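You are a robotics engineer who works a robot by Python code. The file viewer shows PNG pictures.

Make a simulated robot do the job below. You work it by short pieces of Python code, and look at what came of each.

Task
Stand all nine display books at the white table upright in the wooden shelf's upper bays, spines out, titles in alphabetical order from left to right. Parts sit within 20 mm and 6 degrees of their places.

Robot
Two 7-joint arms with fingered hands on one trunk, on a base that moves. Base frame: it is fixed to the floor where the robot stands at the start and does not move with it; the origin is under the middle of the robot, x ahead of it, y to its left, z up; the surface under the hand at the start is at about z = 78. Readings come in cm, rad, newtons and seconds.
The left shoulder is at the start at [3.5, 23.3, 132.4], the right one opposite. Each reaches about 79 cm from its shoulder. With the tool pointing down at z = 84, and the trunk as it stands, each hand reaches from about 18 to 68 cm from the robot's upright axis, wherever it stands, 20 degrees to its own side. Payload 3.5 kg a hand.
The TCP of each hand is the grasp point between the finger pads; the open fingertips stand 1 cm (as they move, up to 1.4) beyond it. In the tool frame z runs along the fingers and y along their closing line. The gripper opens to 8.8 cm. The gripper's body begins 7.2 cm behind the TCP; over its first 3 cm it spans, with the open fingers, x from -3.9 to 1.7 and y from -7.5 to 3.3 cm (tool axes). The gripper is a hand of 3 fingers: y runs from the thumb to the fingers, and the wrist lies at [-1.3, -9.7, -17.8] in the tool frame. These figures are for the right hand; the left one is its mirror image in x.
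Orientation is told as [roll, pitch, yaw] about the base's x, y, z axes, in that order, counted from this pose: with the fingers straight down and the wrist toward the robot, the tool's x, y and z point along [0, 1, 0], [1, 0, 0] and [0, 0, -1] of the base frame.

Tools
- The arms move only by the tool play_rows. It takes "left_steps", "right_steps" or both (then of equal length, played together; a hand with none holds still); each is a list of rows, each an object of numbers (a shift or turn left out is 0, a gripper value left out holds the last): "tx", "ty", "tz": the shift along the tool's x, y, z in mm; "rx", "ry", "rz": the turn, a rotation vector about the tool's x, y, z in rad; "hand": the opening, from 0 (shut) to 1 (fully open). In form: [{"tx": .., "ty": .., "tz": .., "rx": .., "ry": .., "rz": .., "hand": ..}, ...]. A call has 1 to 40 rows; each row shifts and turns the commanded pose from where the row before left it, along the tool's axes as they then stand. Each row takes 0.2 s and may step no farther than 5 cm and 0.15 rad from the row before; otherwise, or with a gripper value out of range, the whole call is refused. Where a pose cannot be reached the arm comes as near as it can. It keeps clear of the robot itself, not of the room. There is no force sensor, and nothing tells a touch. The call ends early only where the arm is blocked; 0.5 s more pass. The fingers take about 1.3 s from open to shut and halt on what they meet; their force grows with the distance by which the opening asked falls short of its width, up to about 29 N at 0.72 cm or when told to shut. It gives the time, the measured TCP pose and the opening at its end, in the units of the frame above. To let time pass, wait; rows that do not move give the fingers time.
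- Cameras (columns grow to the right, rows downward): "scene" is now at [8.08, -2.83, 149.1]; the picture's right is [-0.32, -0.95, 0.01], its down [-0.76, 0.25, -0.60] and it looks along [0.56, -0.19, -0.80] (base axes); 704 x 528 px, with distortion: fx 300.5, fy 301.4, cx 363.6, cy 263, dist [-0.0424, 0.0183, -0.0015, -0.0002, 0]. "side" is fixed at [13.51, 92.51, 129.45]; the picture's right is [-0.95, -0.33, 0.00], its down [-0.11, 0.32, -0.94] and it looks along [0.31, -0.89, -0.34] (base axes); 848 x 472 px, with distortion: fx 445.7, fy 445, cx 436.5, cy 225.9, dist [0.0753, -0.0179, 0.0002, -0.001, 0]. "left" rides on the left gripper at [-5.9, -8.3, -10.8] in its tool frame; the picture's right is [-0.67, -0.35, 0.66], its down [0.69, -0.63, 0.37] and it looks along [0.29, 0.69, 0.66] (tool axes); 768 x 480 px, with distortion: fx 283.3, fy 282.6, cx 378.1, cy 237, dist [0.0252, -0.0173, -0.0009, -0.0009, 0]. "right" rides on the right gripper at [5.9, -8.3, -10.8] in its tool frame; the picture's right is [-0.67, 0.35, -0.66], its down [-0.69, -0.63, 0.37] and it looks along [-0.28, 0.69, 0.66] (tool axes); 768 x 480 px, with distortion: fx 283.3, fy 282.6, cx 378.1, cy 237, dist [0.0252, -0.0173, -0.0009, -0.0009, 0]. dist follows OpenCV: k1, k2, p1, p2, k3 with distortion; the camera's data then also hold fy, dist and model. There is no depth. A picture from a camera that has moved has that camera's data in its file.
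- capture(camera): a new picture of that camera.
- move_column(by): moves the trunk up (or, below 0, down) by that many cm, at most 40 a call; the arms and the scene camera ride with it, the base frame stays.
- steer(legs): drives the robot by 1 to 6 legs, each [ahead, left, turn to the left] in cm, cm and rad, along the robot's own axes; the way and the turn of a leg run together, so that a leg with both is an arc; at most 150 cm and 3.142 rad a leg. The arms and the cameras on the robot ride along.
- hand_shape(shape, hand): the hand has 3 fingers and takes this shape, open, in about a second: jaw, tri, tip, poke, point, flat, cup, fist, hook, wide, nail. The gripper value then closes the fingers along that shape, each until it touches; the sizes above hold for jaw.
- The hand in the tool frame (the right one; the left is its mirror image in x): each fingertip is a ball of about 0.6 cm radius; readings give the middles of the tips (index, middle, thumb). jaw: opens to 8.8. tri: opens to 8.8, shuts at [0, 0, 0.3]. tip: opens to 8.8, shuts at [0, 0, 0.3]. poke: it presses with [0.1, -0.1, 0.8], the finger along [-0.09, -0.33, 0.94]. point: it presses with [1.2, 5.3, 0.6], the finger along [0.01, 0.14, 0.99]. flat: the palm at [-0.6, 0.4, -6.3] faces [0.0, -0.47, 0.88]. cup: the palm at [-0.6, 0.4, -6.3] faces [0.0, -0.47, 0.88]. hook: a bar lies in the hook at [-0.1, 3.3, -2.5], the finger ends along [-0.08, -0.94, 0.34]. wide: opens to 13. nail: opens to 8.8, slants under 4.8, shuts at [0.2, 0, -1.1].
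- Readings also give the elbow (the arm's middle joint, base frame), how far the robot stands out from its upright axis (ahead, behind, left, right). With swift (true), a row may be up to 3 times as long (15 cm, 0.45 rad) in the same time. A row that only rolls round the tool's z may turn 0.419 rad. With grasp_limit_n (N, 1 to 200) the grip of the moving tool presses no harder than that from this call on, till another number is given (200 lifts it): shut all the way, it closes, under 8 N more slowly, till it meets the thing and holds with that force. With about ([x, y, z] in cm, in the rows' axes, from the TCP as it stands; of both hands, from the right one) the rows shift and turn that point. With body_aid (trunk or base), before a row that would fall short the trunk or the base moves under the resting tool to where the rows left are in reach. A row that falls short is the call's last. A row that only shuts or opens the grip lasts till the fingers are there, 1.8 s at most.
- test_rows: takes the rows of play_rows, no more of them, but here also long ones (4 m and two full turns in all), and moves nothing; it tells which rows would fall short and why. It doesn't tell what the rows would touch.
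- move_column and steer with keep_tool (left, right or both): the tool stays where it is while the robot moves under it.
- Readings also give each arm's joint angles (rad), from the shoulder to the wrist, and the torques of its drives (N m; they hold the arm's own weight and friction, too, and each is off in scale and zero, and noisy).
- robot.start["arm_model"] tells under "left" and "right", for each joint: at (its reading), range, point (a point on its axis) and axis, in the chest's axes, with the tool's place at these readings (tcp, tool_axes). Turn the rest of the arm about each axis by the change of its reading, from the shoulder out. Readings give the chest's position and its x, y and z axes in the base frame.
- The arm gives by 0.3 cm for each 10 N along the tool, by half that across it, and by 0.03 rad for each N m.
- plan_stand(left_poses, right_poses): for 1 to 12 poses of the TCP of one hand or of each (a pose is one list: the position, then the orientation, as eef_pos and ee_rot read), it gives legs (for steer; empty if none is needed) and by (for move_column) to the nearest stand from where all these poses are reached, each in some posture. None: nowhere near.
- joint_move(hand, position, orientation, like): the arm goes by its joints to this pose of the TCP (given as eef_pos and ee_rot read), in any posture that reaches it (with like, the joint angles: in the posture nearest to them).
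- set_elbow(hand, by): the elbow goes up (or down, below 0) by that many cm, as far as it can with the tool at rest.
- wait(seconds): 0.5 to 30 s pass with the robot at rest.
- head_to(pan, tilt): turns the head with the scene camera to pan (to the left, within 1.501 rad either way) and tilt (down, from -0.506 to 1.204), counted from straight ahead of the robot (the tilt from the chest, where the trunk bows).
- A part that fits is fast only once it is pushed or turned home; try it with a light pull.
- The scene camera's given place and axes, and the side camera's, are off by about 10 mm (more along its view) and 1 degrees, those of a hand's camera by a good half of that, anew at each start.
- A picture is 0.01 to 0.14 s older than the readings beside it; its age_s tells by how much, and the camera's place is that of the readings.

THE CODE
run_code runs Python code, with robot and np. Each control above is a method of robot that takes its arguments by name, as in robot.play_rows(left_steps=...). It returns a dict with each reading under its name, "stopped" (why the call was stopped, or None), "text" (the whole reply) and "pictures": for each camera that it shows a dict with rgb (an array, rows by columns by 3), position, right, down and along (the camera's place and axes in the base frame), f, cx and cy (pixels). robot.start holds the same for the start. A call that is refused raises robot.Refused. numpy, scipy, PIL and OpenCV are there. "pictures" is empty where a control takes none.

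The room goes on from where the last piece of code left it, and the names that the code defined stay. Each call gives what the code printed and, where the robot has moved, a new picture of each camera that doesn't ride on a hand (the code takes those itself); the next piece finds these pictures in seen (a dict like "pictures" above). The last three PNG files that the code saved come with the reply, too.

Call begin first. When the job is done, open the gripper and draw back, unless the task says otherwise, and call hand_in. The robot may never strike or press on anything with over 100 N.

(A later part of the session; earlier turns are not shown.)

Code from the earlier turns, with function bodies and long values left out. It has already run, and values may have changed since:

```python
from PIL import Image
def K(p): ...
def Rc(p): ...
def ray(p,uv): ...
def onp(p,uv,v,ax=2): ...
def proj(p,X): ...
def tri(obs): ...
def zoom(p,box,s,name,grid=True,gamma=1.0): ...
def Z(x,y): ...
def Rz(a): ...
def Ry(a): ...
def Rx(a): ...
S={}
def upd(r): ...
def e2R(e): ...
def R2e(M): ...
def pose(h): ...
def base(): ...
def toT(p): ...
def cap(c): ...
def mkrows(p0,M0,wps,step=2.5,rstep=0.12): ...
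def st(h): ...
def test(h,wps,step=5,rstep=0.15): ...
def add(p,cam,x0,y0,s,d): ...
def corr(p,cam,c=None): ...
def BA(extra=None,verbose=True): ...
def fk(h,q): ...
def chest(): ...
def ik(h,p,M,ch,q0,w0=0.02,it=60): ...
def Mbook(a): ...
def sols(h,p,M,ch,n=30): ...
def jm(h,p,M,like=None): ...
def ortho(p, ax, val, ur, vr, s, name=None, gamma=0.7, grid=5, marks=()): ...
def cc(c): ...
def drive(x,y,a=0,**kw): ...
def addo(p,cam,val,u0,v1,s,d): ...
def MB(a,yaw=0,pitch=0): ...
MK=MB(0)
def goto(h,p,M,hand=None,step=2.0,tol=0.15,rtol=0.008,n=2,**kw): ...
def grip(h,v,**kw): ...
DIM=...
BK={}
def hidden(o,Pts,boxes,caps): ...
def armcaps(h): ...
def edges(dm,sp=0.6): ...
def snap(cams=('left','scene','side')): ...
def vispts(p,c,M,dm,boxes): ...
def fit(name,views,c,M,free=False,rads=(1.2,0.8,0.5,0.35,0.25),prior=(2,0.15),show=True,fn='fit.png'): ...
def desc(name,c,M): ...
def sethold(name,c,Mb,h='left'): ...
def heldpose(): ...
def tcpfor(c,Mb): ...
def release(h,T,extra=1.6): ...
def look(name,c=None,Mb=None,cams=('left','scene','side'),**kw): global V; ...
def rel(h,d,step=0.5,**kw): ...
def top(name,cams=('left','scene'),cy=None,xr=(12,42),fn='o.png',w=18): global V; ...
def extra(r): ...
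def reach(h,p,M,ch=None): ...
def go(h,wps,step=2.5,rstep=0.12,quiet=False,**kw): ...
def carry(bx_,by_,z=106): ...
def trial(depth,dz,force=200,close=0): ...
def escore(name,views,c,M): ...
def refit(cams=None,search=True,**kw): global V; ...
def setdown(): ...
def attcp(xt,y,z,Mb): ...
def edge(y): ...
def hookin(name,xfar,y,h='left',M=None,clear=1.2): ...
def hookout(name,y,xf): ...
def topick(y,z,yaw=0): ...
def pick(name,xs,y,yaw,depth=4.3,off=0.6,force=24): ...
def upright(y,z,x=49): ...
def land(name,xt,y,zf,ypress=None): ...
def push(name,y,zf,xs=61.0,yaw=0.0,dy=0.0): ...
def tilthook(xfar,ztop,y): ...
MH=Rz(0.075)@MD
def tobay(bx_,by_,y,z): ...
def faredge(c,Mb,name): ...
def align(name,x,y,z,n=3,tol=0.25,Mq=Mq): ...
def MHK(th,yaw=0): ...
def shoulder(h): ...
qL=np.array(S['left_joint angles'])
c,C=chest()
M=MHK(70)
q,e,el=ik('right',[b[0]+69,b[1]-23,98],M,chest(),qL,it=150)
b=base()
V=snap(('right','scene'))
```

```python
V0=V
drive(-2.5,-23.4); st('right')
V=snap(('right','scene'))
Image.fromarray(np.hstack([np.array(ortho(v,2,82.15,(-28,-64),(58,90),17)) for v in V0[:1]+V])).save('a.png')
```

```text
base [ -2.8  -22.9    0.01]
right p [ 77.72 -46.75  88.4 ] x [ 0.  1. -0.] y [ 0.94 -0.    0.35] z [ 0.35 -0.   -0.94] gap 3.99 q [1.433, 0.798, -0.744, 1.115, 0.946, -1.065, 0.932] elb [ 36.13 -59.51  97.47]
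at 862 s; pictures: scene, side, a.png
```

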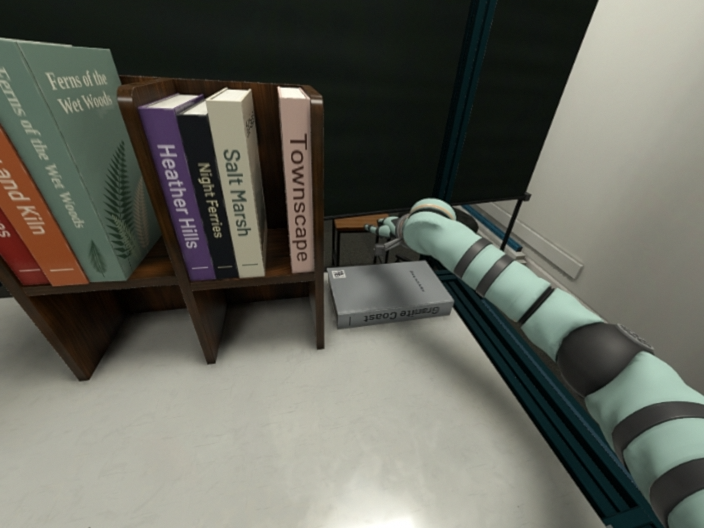

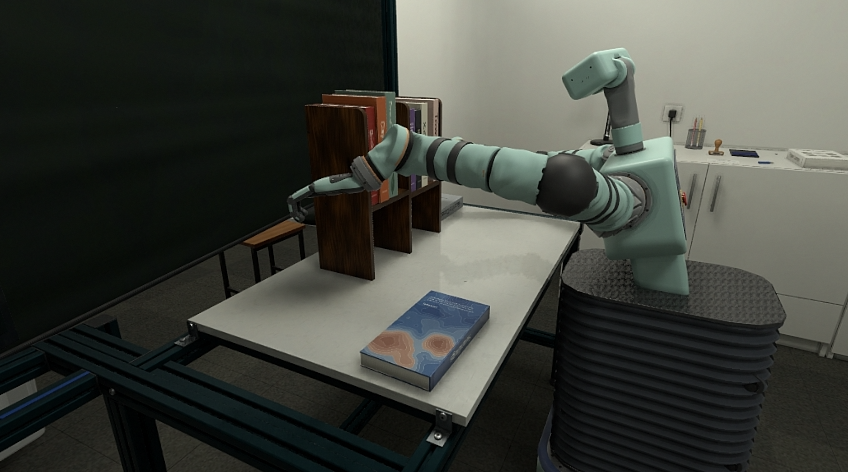

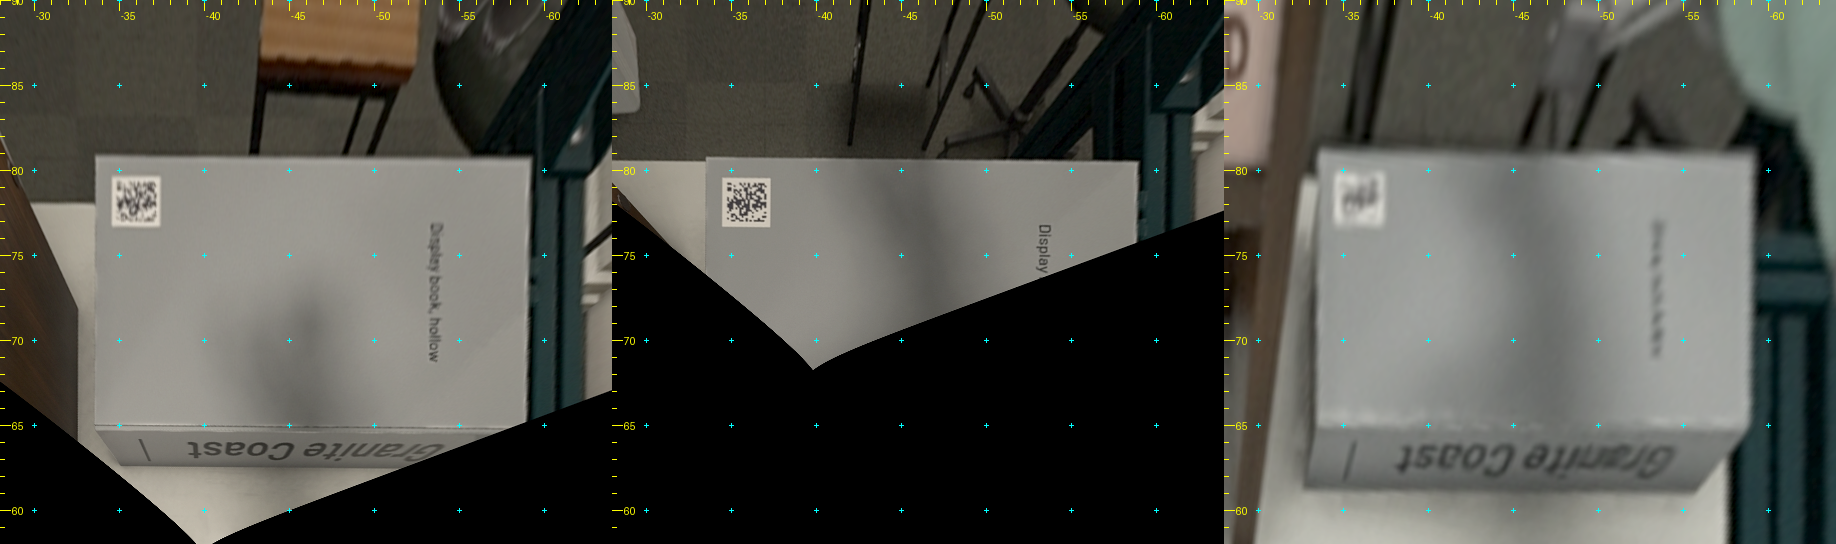

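```python
goto('right',[80.4,-46.85,85],M,step=1,n=1)
goto('right',[80.4,-46.85,81.5],M,step=0.8,n=1)
goto('right',[80.4,-46.85,78.65],M,step=0.6,n=1)
print(S['right_fingertips'],S['right_joint torques'])
V=snap(('right','scene'))
Image.fromarray(V[0]['rgb']).save('a.png')
```

```text
right at [ 80.44 -46.86  84.95] err [ 0.04 -0.01 -0.05] rot err deg [-0.11 -0.17 -0.04] gap 3.99 q [1.466, 0.691, -0.77, 0.862, 0.911, -0.888, 0.791] elbz 96.59
right at [ 80.46 -46.88  81.59] err [ 0.06 -0.03  0.09] rot err deg [-0.05  0.23 -0.02] gap 3.99 q [1.429, 0.658, -0.778, 0.812, 0.869, -0.813, 0.773] elbz 95.28
right at [ 80.51 -46.97  78.61] err [ 0.11 -0.12 -0.04] rot err deg [-0.16  0.    0.11] gap 3.99 q [1.405, 0.623, -0.789, 0.752, 0.819, -0.73, 0.759] elbz 94.33
[[0.56, 2.8, -1.43], [-0.88, 2.99, -0.83], [4.13, 4.02, -3.52]] [17.71, 5.18, 4.64, 2.06, -0.17, 0.54, 0.03]
at 866 s; pictures: scene, side, a.png
```

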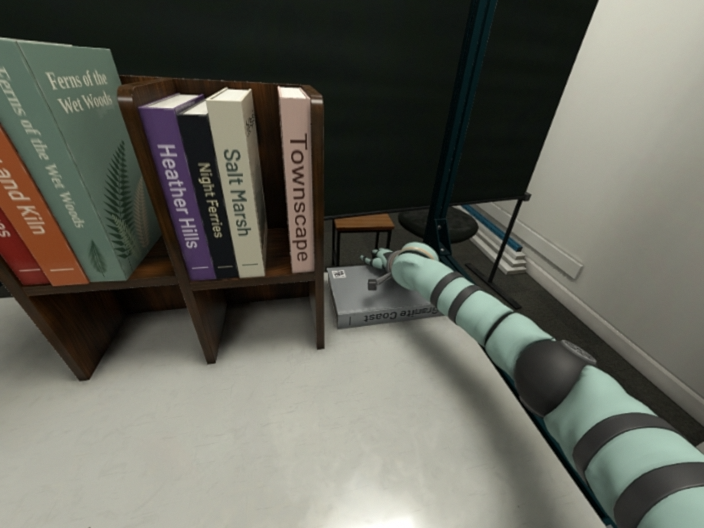

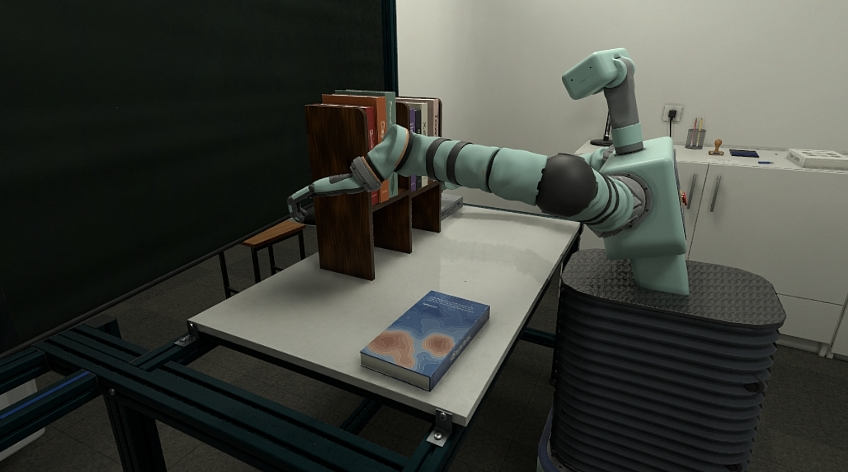

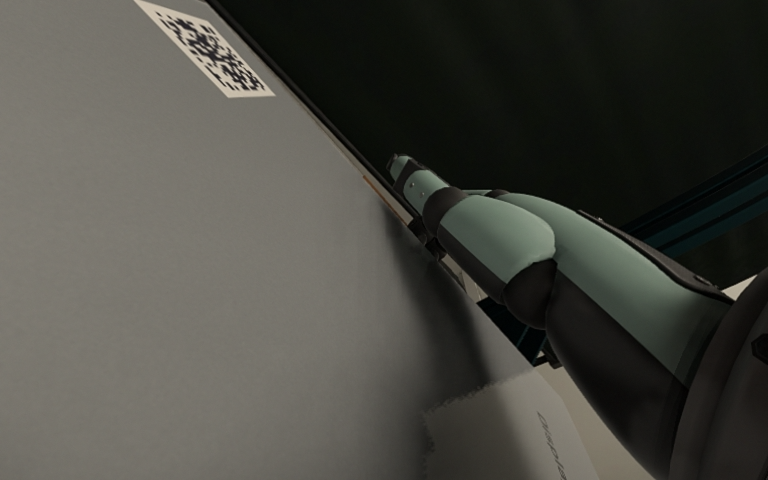

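```python
go('right',[([73.3,-46.85,78.6],M)],step=0.4,quiet=True); st('right')
print(S['right_fingertips'],S['right_joint torques'])
V=snap(('right','scene'))
Image.fromarray(np.hstack([np.array(ortho(v,2,82.15,(-28,-64),(52,84),20)) for v in V])).save('a.png')
```

```text
right p [ 73.26 -46.65  78.75] x [-0.  1. -0.] y [0.94 0.   0.34] z [ 0.34 -0.   -0.94] gap 4.03 q [1.182, 0.817, -0.737, 1.326, 0.721, -1.011, 1.105] elb [ 32.84 -61.83  91.88]
[[0.56, 2.8, -1.43], [-0.88, 2.99, -0.83], [4.05, 4.07, -3.54]] [14.64, 6.26, 7.26, 1.86, -0.16, 0.37, 0.01]
at 871 s; pictures: scene, side, a.png
```

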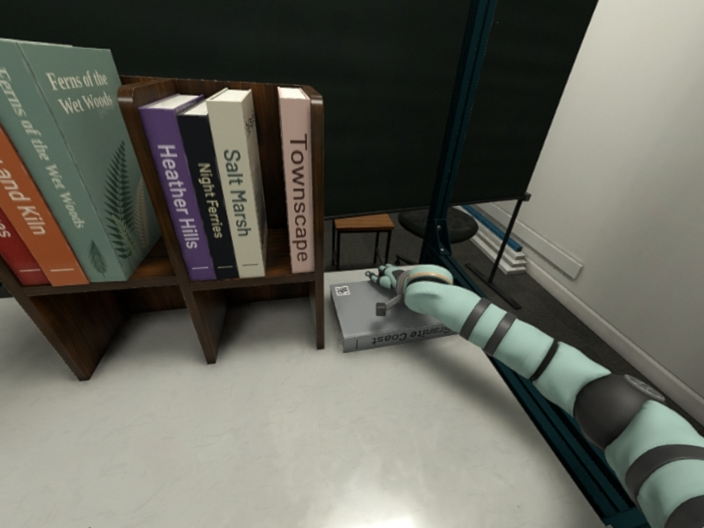

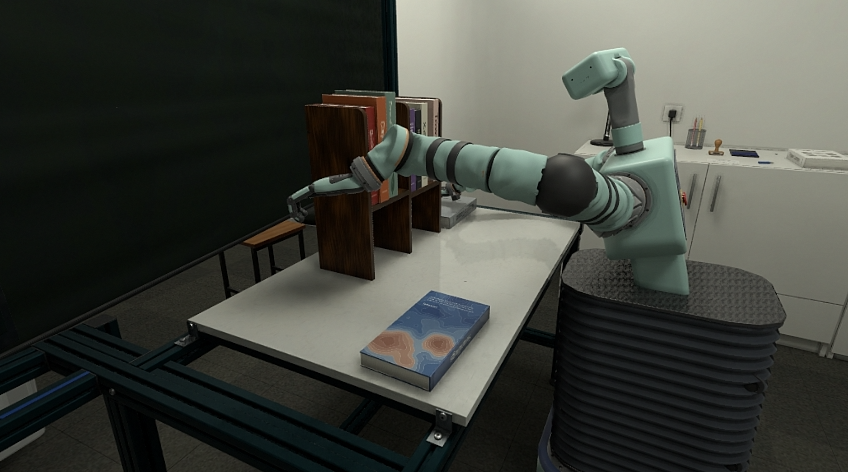

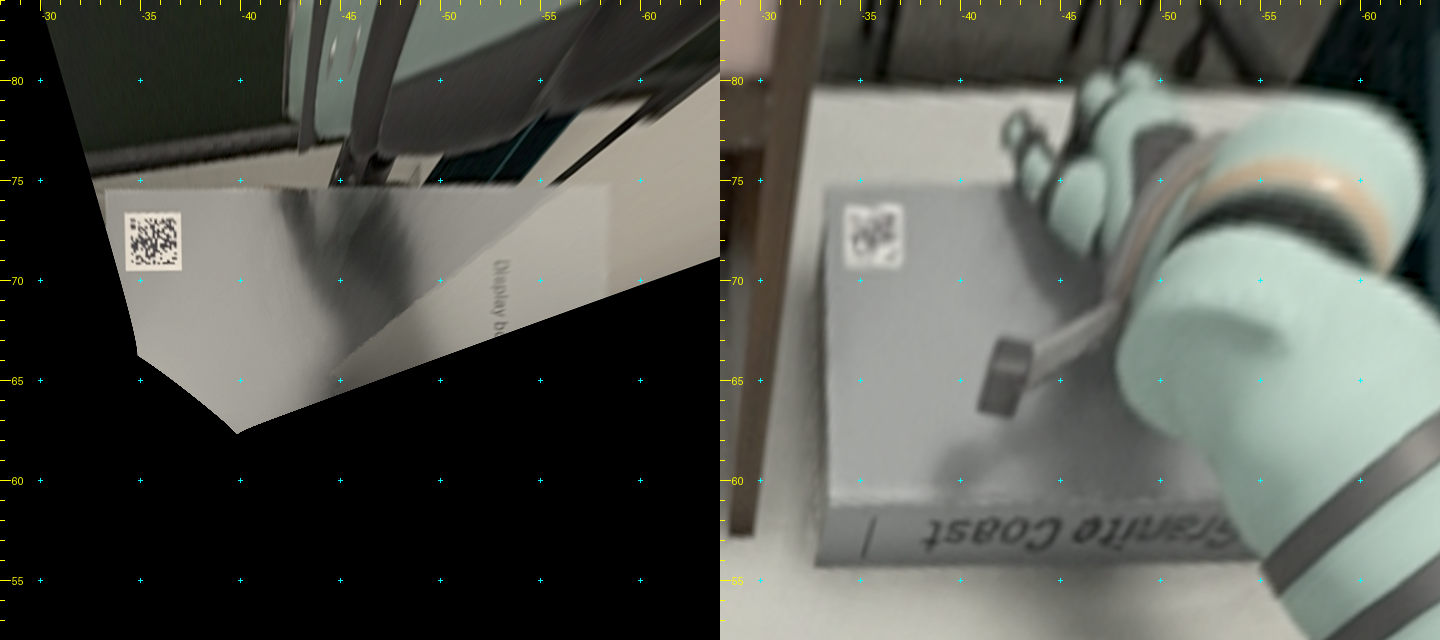

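```python
go('right',[([73.9,-46.7,78.6],M),([73.9,-47.0,78.6],M),([72.5,-47.0,78.6],M)],step=0.4,quiet=True)
b=base(); drive(b[0]-11,b[1]); st('right')
V=snap(('right','scene'))
Image.fromarray(np.hstack([np.array(ortho(v,2,82.15,(-28,-64),(40,72),20)) for v in V])).save('a.png')
```

```text
base [-13.94 -23.11  -0.  ]
right p [ 61.4  -47.23  78.41] x [0. 1. 0.] y [ 0.94 -0.    0.34] z [ 0.34  0.   -0.94] gap 3.97 q [1.152, 0.836, -0.723, 1.365, 0.719, -1.011, 1.117] elb [ 20.58 -62.61  91.29]
at 877 s; pictures: scene, side, a.png
```

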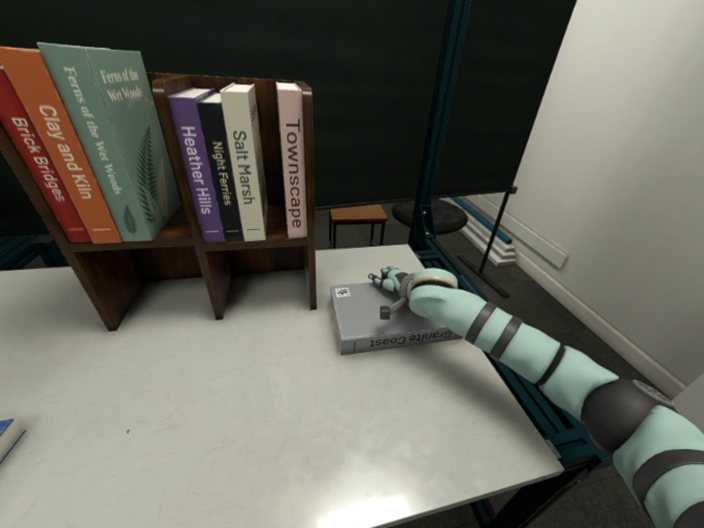

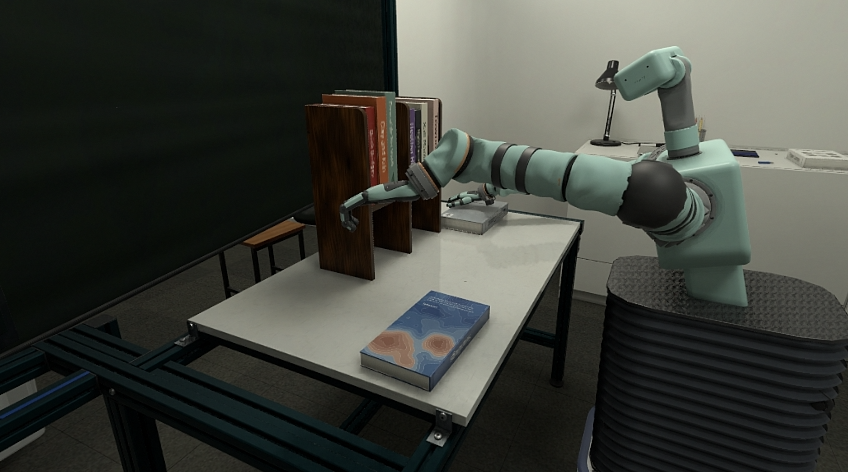

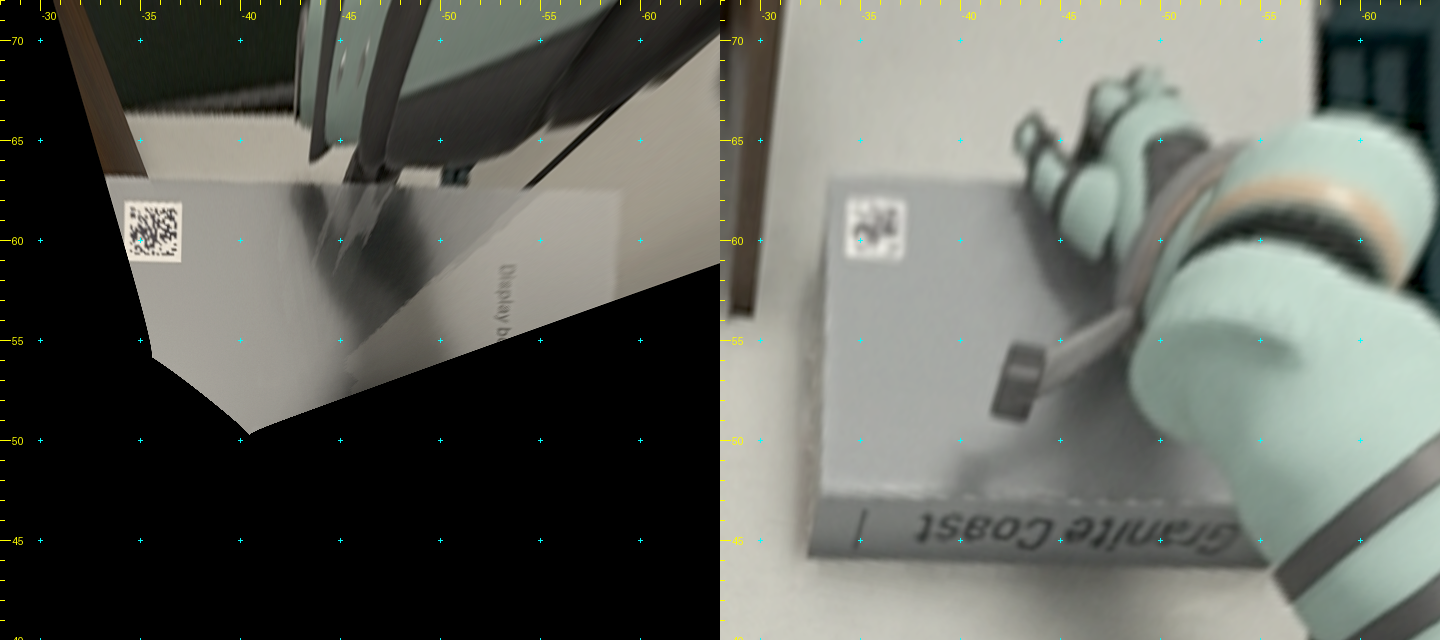

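```python
go('right',[([62.0,-47.2,78.6],M),([62.0,-46.5,78.6],M),([60.8,-46.5,78.6],M)],step=0.4,quiet=True)
b=base(); drive(b[0]-9,b[1]); st('right')
V=snap(('right','scene'))
Image.fromarray(np.hstack([np.array(ortho(v,2,82.15,(-28,-64),(30,62),20)) for v in V])).save('a.png')
```

```text
base [-22.3  -22.92  -0.  ]
right p [ 52.18 -46.41  78.63] x [0.01 1.   0.  ] y [ 0.94 -0.01  0.34] z [ 0.34 -0.   -0.94] gap 3.99 q [1.141, 0.833, -0.714, 1.403, 0.71, -1.051, 1.145] elb [ 12.13 -63.05  90.97]
at 883 s; pictures: scene, side, a.png
```

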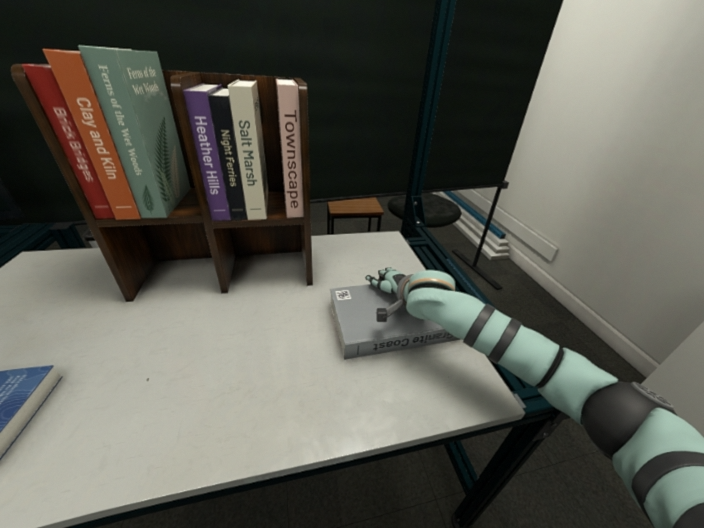

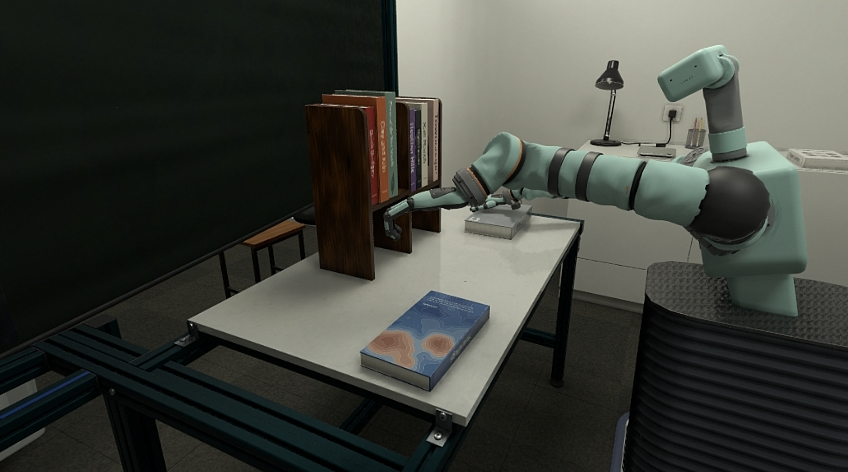

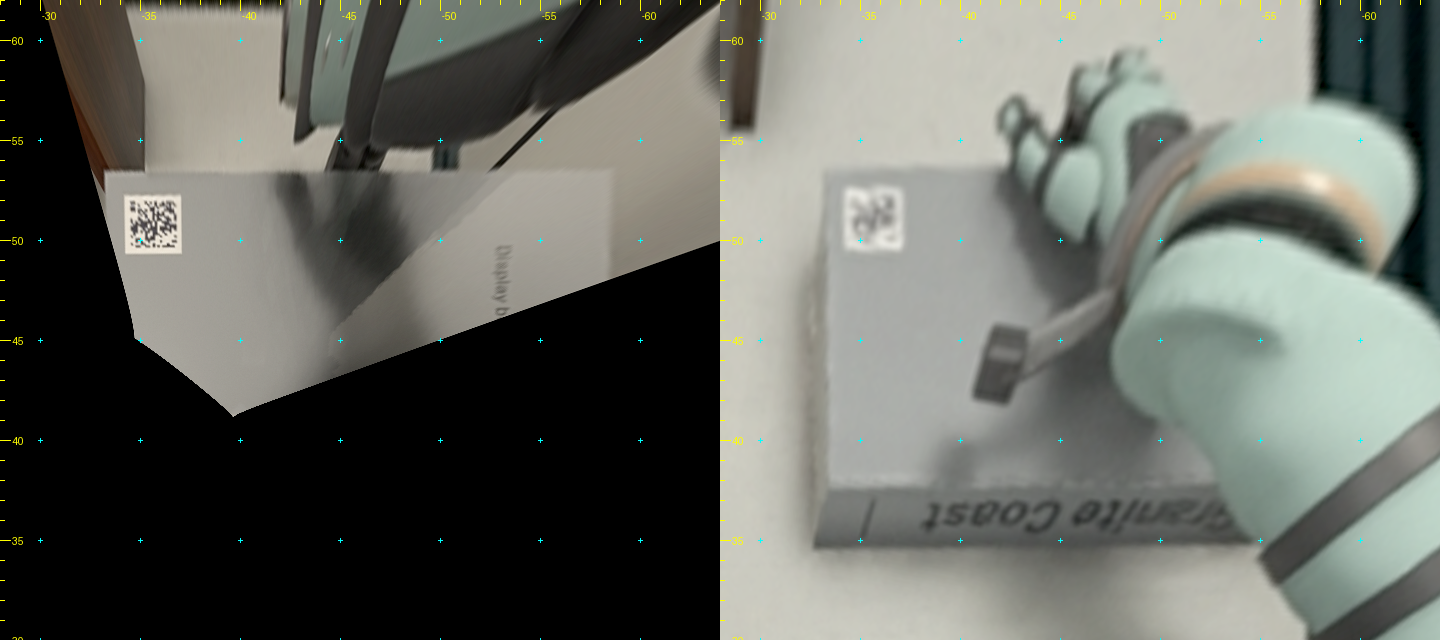

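```python
go('right',[([52.7,-46.4,78.6],M),([52.7,-46.7,78.6],M),([51.5,-46.7,78.6],M)],step=0.4,quiet=True)
b=base(); drive(b[0]-10,b[1]); st('right')
V=snap(('right','scene'))
Image.fromarray(np.hstack([np.array(ortho(v,2,82.15,(-28,-64),(20,52),20)) for v in V])).save('a.png')
rel('right',[1.6,0,0],step=0.5,quiet=True); rel('right',[0,0,5],step=1,quiet=True); rel('right',[-3,0,12],step=2,quiet=True); st('right')
r=upd(robot.move_column(by=16.2)); print(r['stopped'],chest()); st('left'); st('right')
```

```text
base [-31.88 -23.25   0.  ]
right p [ 41.84 -46.42  78.75] x [-0.01  1.    0.  ] y [0.94 0.01 0.34] z [ 0.34  0.01 -0.94] gap 3.99 q [1.121, 0.853, -0.705, 1.442, 0.719, -1.056, 1.145] elb [  1.87 -63.3   91.15]
right p [ 40.51 -46.66  95.65] x [-0.01  1.    0.  ] y [0.94 0.01 0.34] z [ 0.34  0.01 -0.94] gap 3.99 q [1.36, 0.991, -0.609, 1.578, 1.119, -1.433, 1.157] elb [  3.46 -64.56  98.8 ]
None (array([-32.27, -23.13, 120.8 ]), array([[ 1.  , -0.  ,  0.08],
       [ 0.  ,  1.  ,  0.  ],
       [-0.08, -0.  ,  1.  ]]))
left p [ 25.15  34.82 117.82] x [-0.61  0.79  0.  ] y [0.75 0.57 0.34] z [ 0.27  0.21 -0.94] gap 4.02 q [0.899, 1.468, -0.442, 1.44, 1.225, -1.422, 1.253] elb [-15.49  28.58 122.56]
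right p [ 40.44 -46.37 111.82] x [-0.01  1.    0.  ] y [0.94 0.01 0.34] z [ 0.34  0.01 -0.94] gap 3.99 q [1.206, 0.674, -0.49, 1.185, 0.949, -1.302, 0.859] elb [  0.42 -58.66 115.05]
at 896 s; pictures: scene, side, a.png
```

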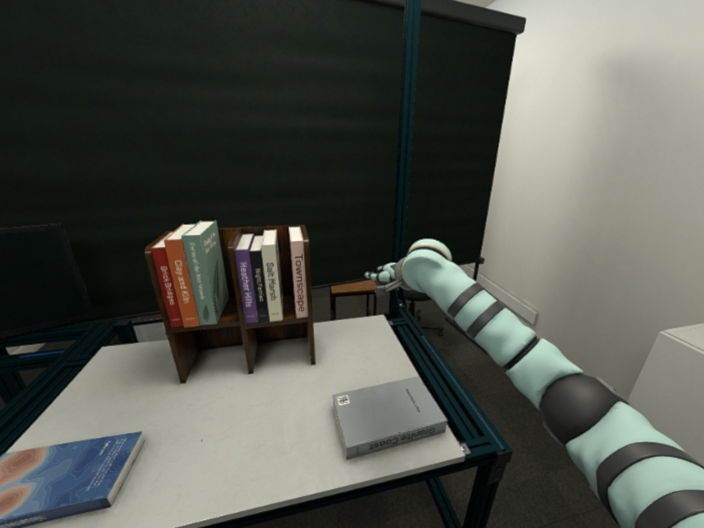

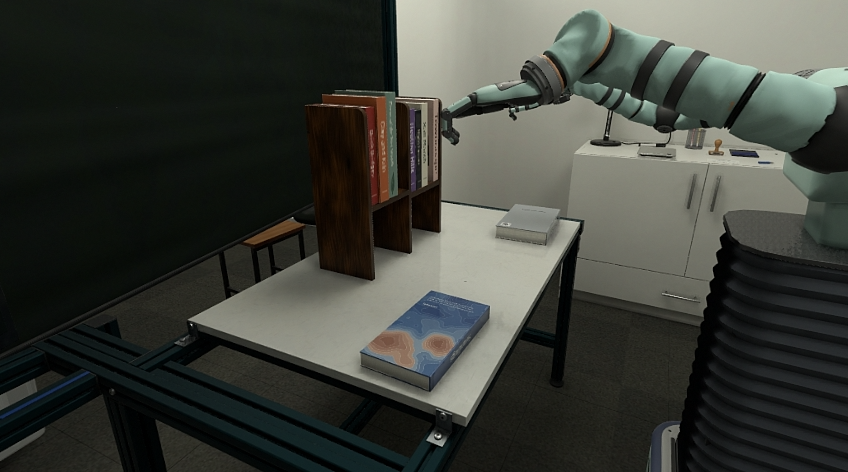

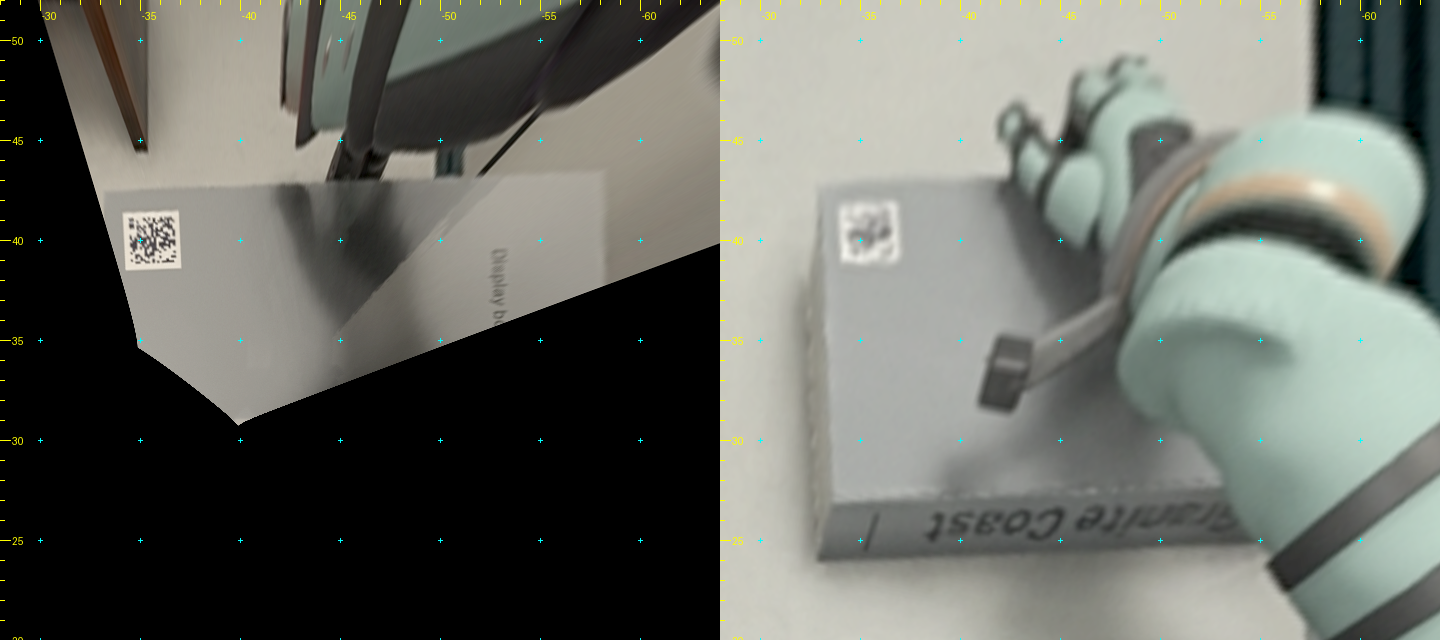

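```python
upd(robot.move_column(by=-1))
upd(robot.hand_shape(shape='jaw',hand='right'))
qP=np.array([1.068,1.412,-0.438,1.789,2.864,-1.824,0.497]); c,C=chest(); pp,MM,_,_=fk('right',qP)
jm('right',c+C@pp,C@MM,like=qP)
upd(robot.hand_shape(shape='tri',hand='left')); print(S['left_fingertips'])
b=base()
wp=[([b[0]+55,b[1]+35,108],MHK(80,-0.4)),([b[0]+47,b[1]+19.5,100],MH,0.95)]
test('left',wp)
print(reach('left',*wp[1][:2]))
```

```text
right p [  6.85 -47.09 120.16] x [-0.76  0.47  0.45] y [ 0.52  0.85 -0.02] z [-0.39  0.22 -0.89] gap 8.11 q [1.047, 1.372, -0.375, 1.787, 2.855, -1.874, 0.557] elb [-11.74 -73.01 121.61]
[[-0.7, 4.78, 0.17], [0.74, 4.91, 0.33], [-0.64, -4.39, 0.31]]
16 every row is in reach
left fingertips at the last pose, as now bent (base frame): [[13.6, -10.4, 99.7], [15.0, -10.5, 99.6], [14.4, -0.8, 99.8]]
(array([ 0.92,  1.01, -0.63,  1.71,  2.22, -1.6 , -0.31]), np.float64(0.00024244308201210515), array([ -7.14,  22.38, 111.9 ]))
at 902 s; pictures: scene, side
```

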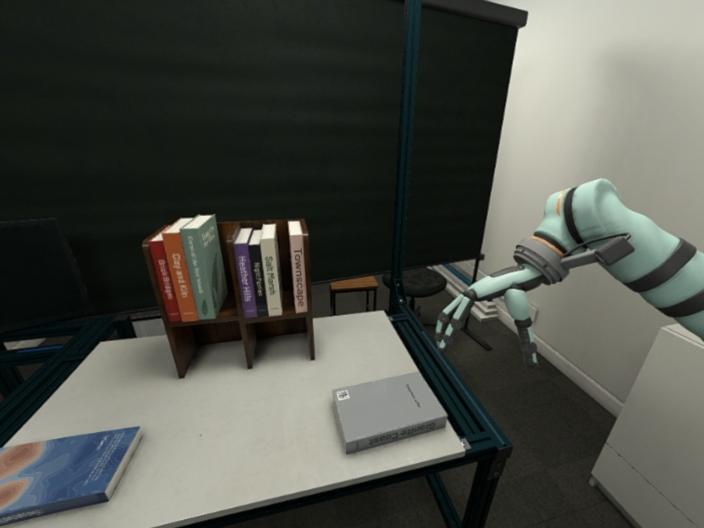

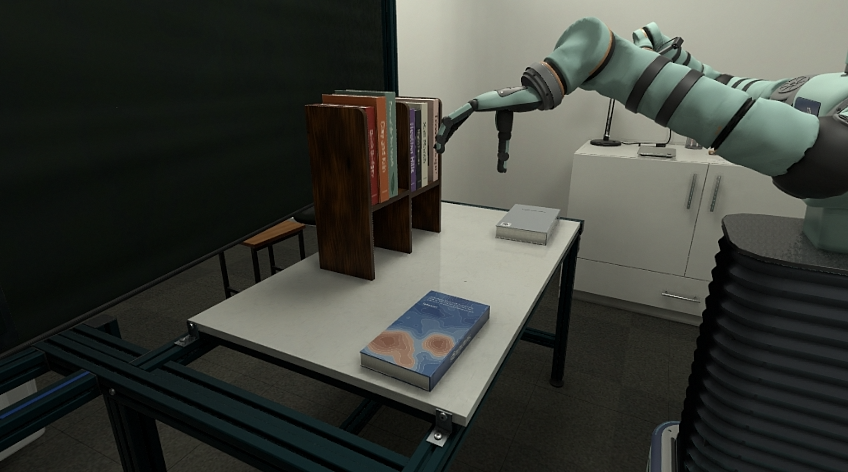

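```python
go('left',wp,quiet=True); st('left')
drive(-20,12.6); drive(-12,12.6)
upd(robot.head_to(pan=0.25,tilt=0.85))
goto('left',[35,32,100],MH,hand=0.95,n=1)
top('sound',cy=26,xr=(17,47)); print(DIM['sound'],S['left_fingertips'])
```

```text
left p [ 15.05  -3.78 100.22] x [1.   0.07 0.  ] y [ 0.07 -1.   -0.  ] z [ 0.    0.01 -1.  ] gap 8.45 q [0.869, 0.963, -0.511, 1.721, 2.203, -1.71, -0.239] elb [ -7.34  21.25 110.13]
base [-20.02  13.45  -0.  ]
base [-12.27  13.07   0.01]
left at [ 35.03  31.92 100.11] err [ 0.03 -0.08  0.11] rot err deg [0.34 0.08 0.1 ] gap 8.45 q [0.878, 0.951, -0.52, 1.717, 2.199, -1.71, -0.236] elbz 110.09
[26.0, 3.0, 14.3] [[-0.72, 4.66, 0.23], [0.71, 4.77, 0.43], [0.01, -4.79, 0.17]]
at 916 s; pictures: scene, side, o.png
```

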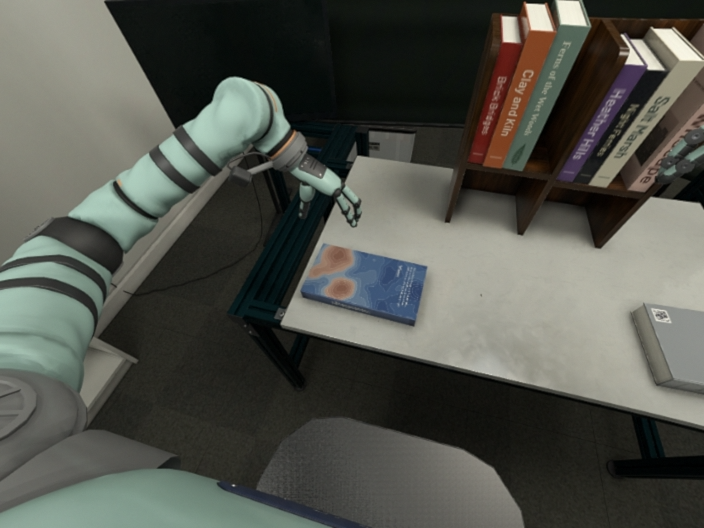

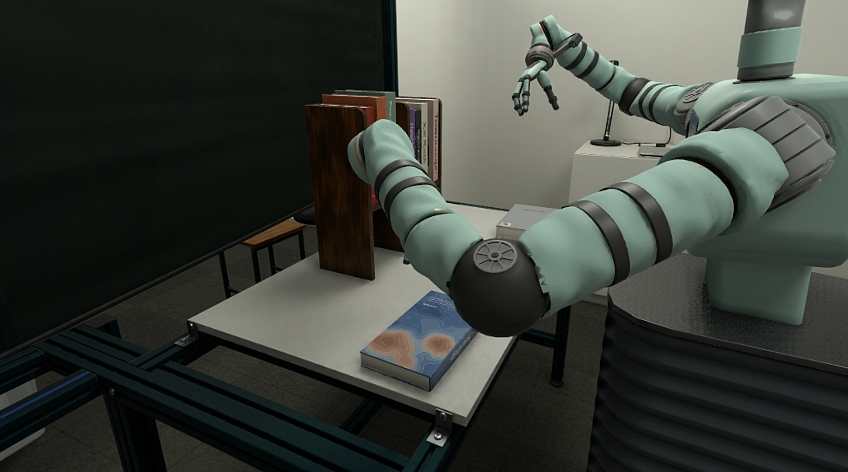

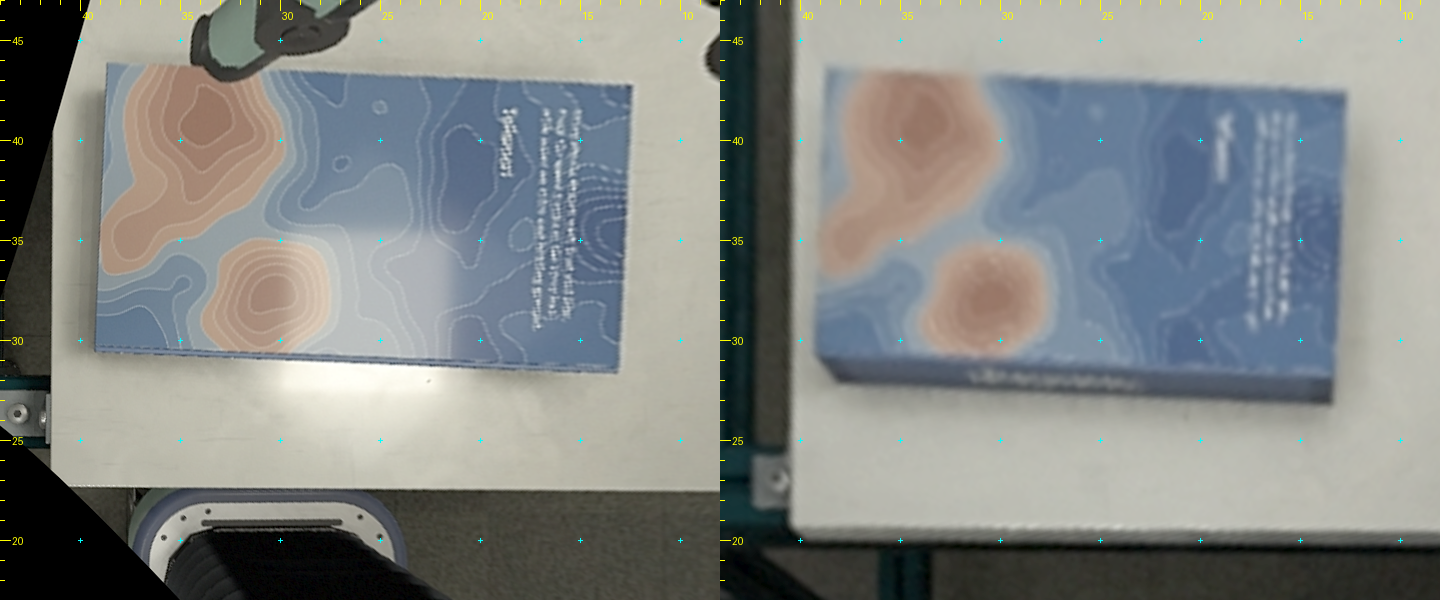

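```python
DIM['sound']=[26.15,3.0,14.35]
hookin('sound',43.5,25.8)
hookout('sound',25.8,31.85)
```

```text
left at [46.02 25.9  84.6 ] err [0.02 0.1  0.1 ] rot err deg [-0.22 -0.19 -0.13] gap 8.45 q [1.019, 0.438, -0.588, 0.836, 1.883, -1.538, -0.808] elbz 105.61
left at [46.05 25.81 80.09] err [0.05 0.01 0.19] rot err deg [-0.17 -0.01 -0.01] gap 8.45 q [1.023, 0.354, -0.571, 0.634, 1.845, -1.464, -0.986] elbz 104.79
end [31.95 26.07 79.58]
at 935 s; pictures: scene, side, o.png
```

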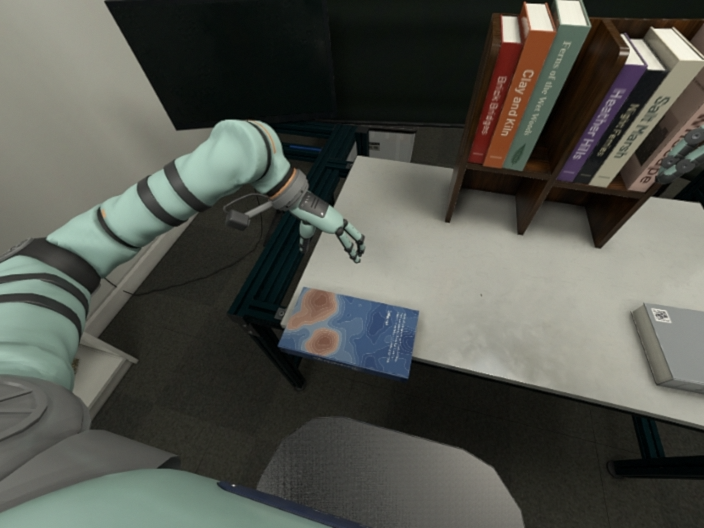

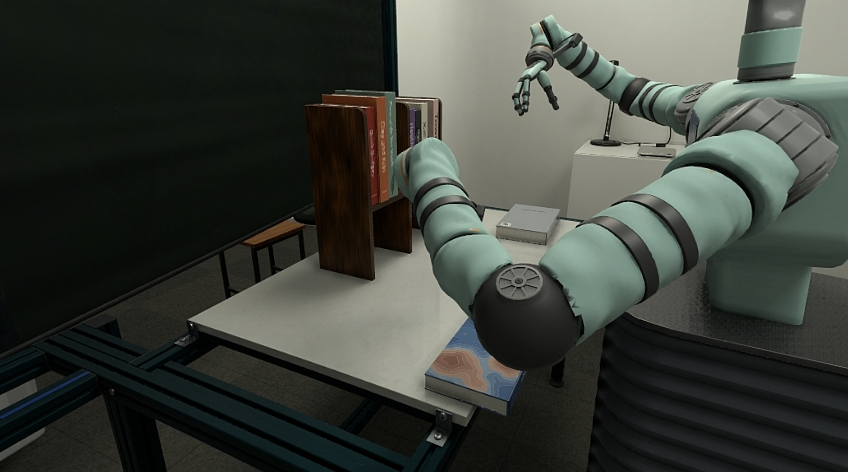

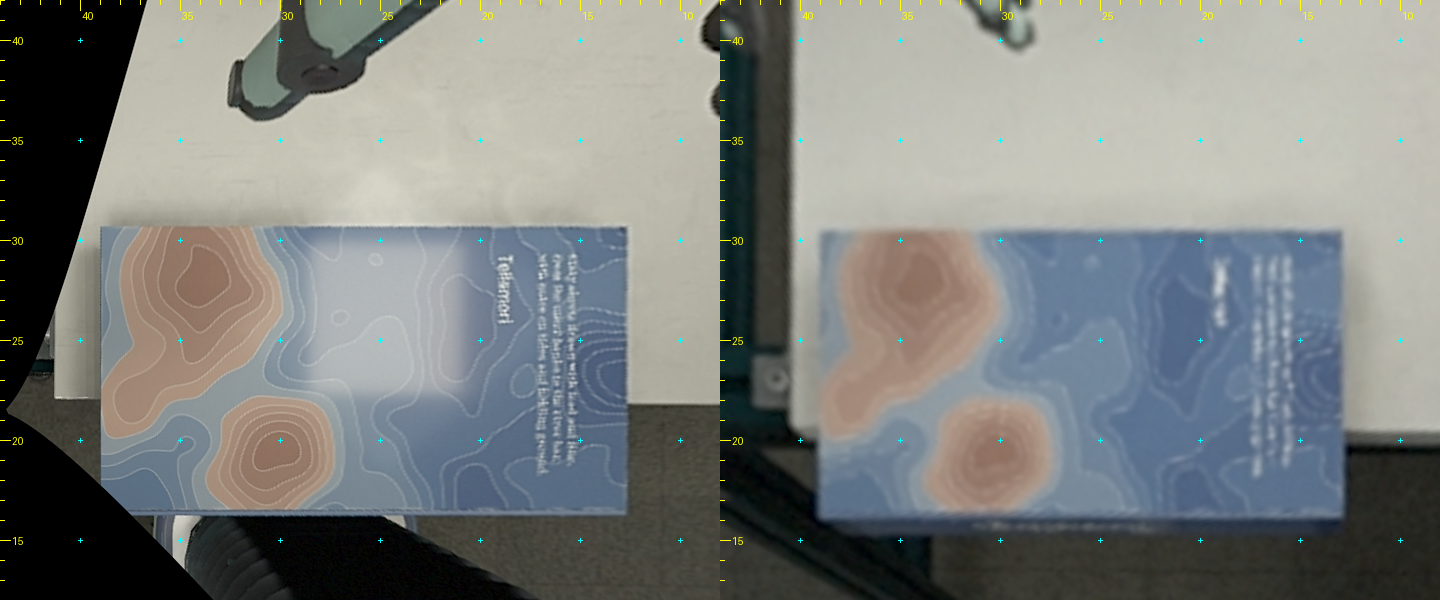

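```python
BK['sound']=(np.array([23.45,25.8,79.55]),MK)
topick(25.0,79.55)
c,Mb,dm=look('sound',rads=(0.5,0.3,0.2)); print(dm)
ortho(V[0],0,16.25,(42,10),(74,86),35,'a.png')
```

```text
base [-36.14   9.27   0.01]
left at [12.46 25.09 79.7 ] err [-0.04  0.09  0.15] rot err deg [ 0.26  0.08 -0.32] gap 6.72 q [0.613, 0.7, -1.258, 1.81, 0.126, -1.358, -1.18] elbz 99.07
sound c [23.4  25.85 79.57] dims [26.15  3.   14.35] n [150, 203, 213] medres 0.29
 sound: lean(top right+) 89.8 pitch(top in+) -0.5 yaw 0.2; min [16.18 12.75 78.02] max [30.63 38.96 81.12]
[26.15  3.   14.35]
at 949 s; pictures: scene, side, fit.png, a.png
```

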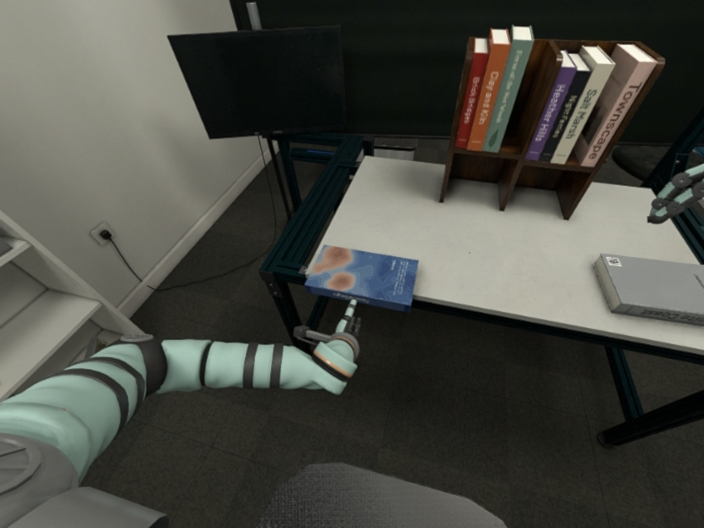

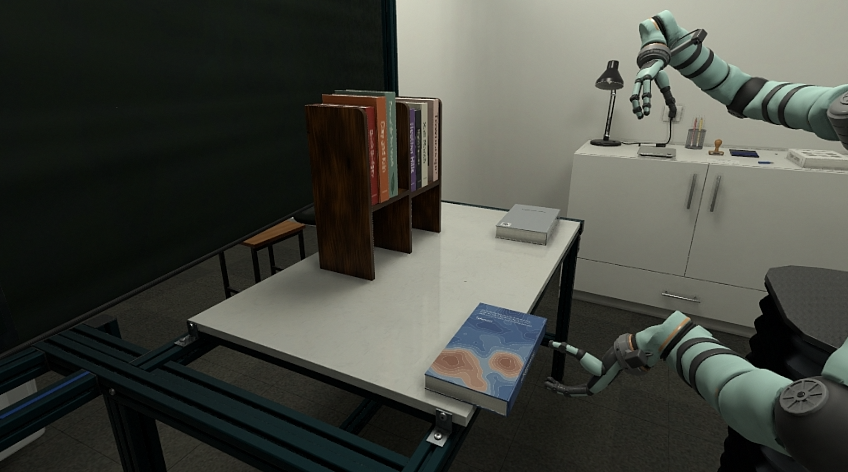

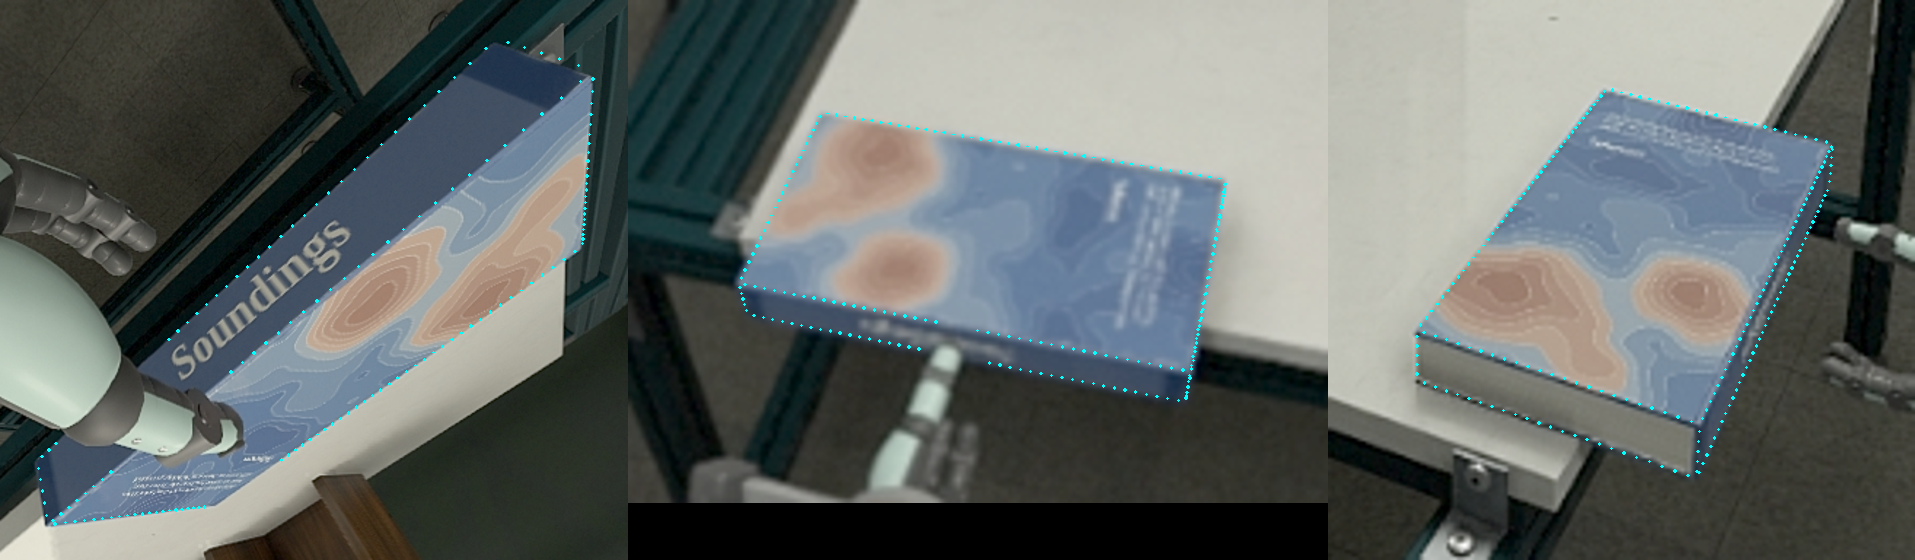

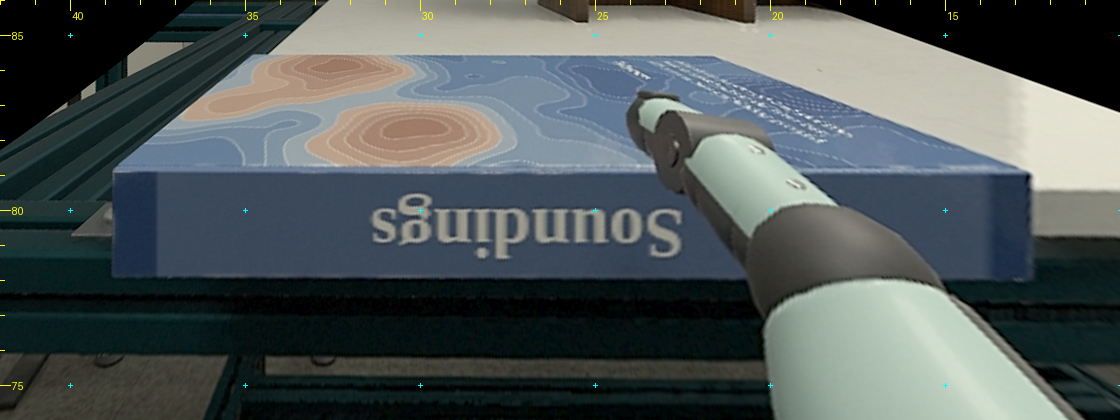

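```python
DIM['sound']=[26.15,3.05,14.35]
pick('sound',16.22,25.8,0.002,off=0.9,force=24)
```

```text
left at [14.01 24.86 79.65] err [-0.01 -0.04  0.08] rot err deg [0.19 0.11 0.25] gap 6.72 q [0.637, 0.674, -1.248, 1.758, 0.145, -1.346, -1.185] elbz 98.74
left at [20.44 24.85 79.56] err [-0.08 -0.06 -0.02] rot err deg [-0.04  0.02 -0.25] gap 6.72 q [0.766, 0.62, -1.25, 1.531, 0.188, -1.161, -1.26] elbz 100.58
gap 2.35 [[-0.78, 1.89, 0.31], [0.82, 1.92, 0.35], [-0.03, -1.84, 0.27]] None [20.47 24.86 79.55]
 in hand t [-0.95 -0.03  2.93] rot [ 0.03 -0.14  0.1 ]
sound c [23.32 25.88 82.04] dims [26.15  3.05 14.35] n [131, 167, 184] medres 0.29
 scores [np.float64(32.1)]
 sound: lean(top right+) 90.5 pitch(top in+) 0.0 yaw -1.1; min [15.96 12.71 80.27] max [30.68 39.06 83.81]
 in hand t [-1.07  0.05  2.9 ] rot [-0.9   0.67  0.66]
[[-0.78, 1.89, 0.31], [0.82, 1.92, 0.35], [-0.03, -1.84, 0.27]]
at 960 s; pictures: scene, side
```

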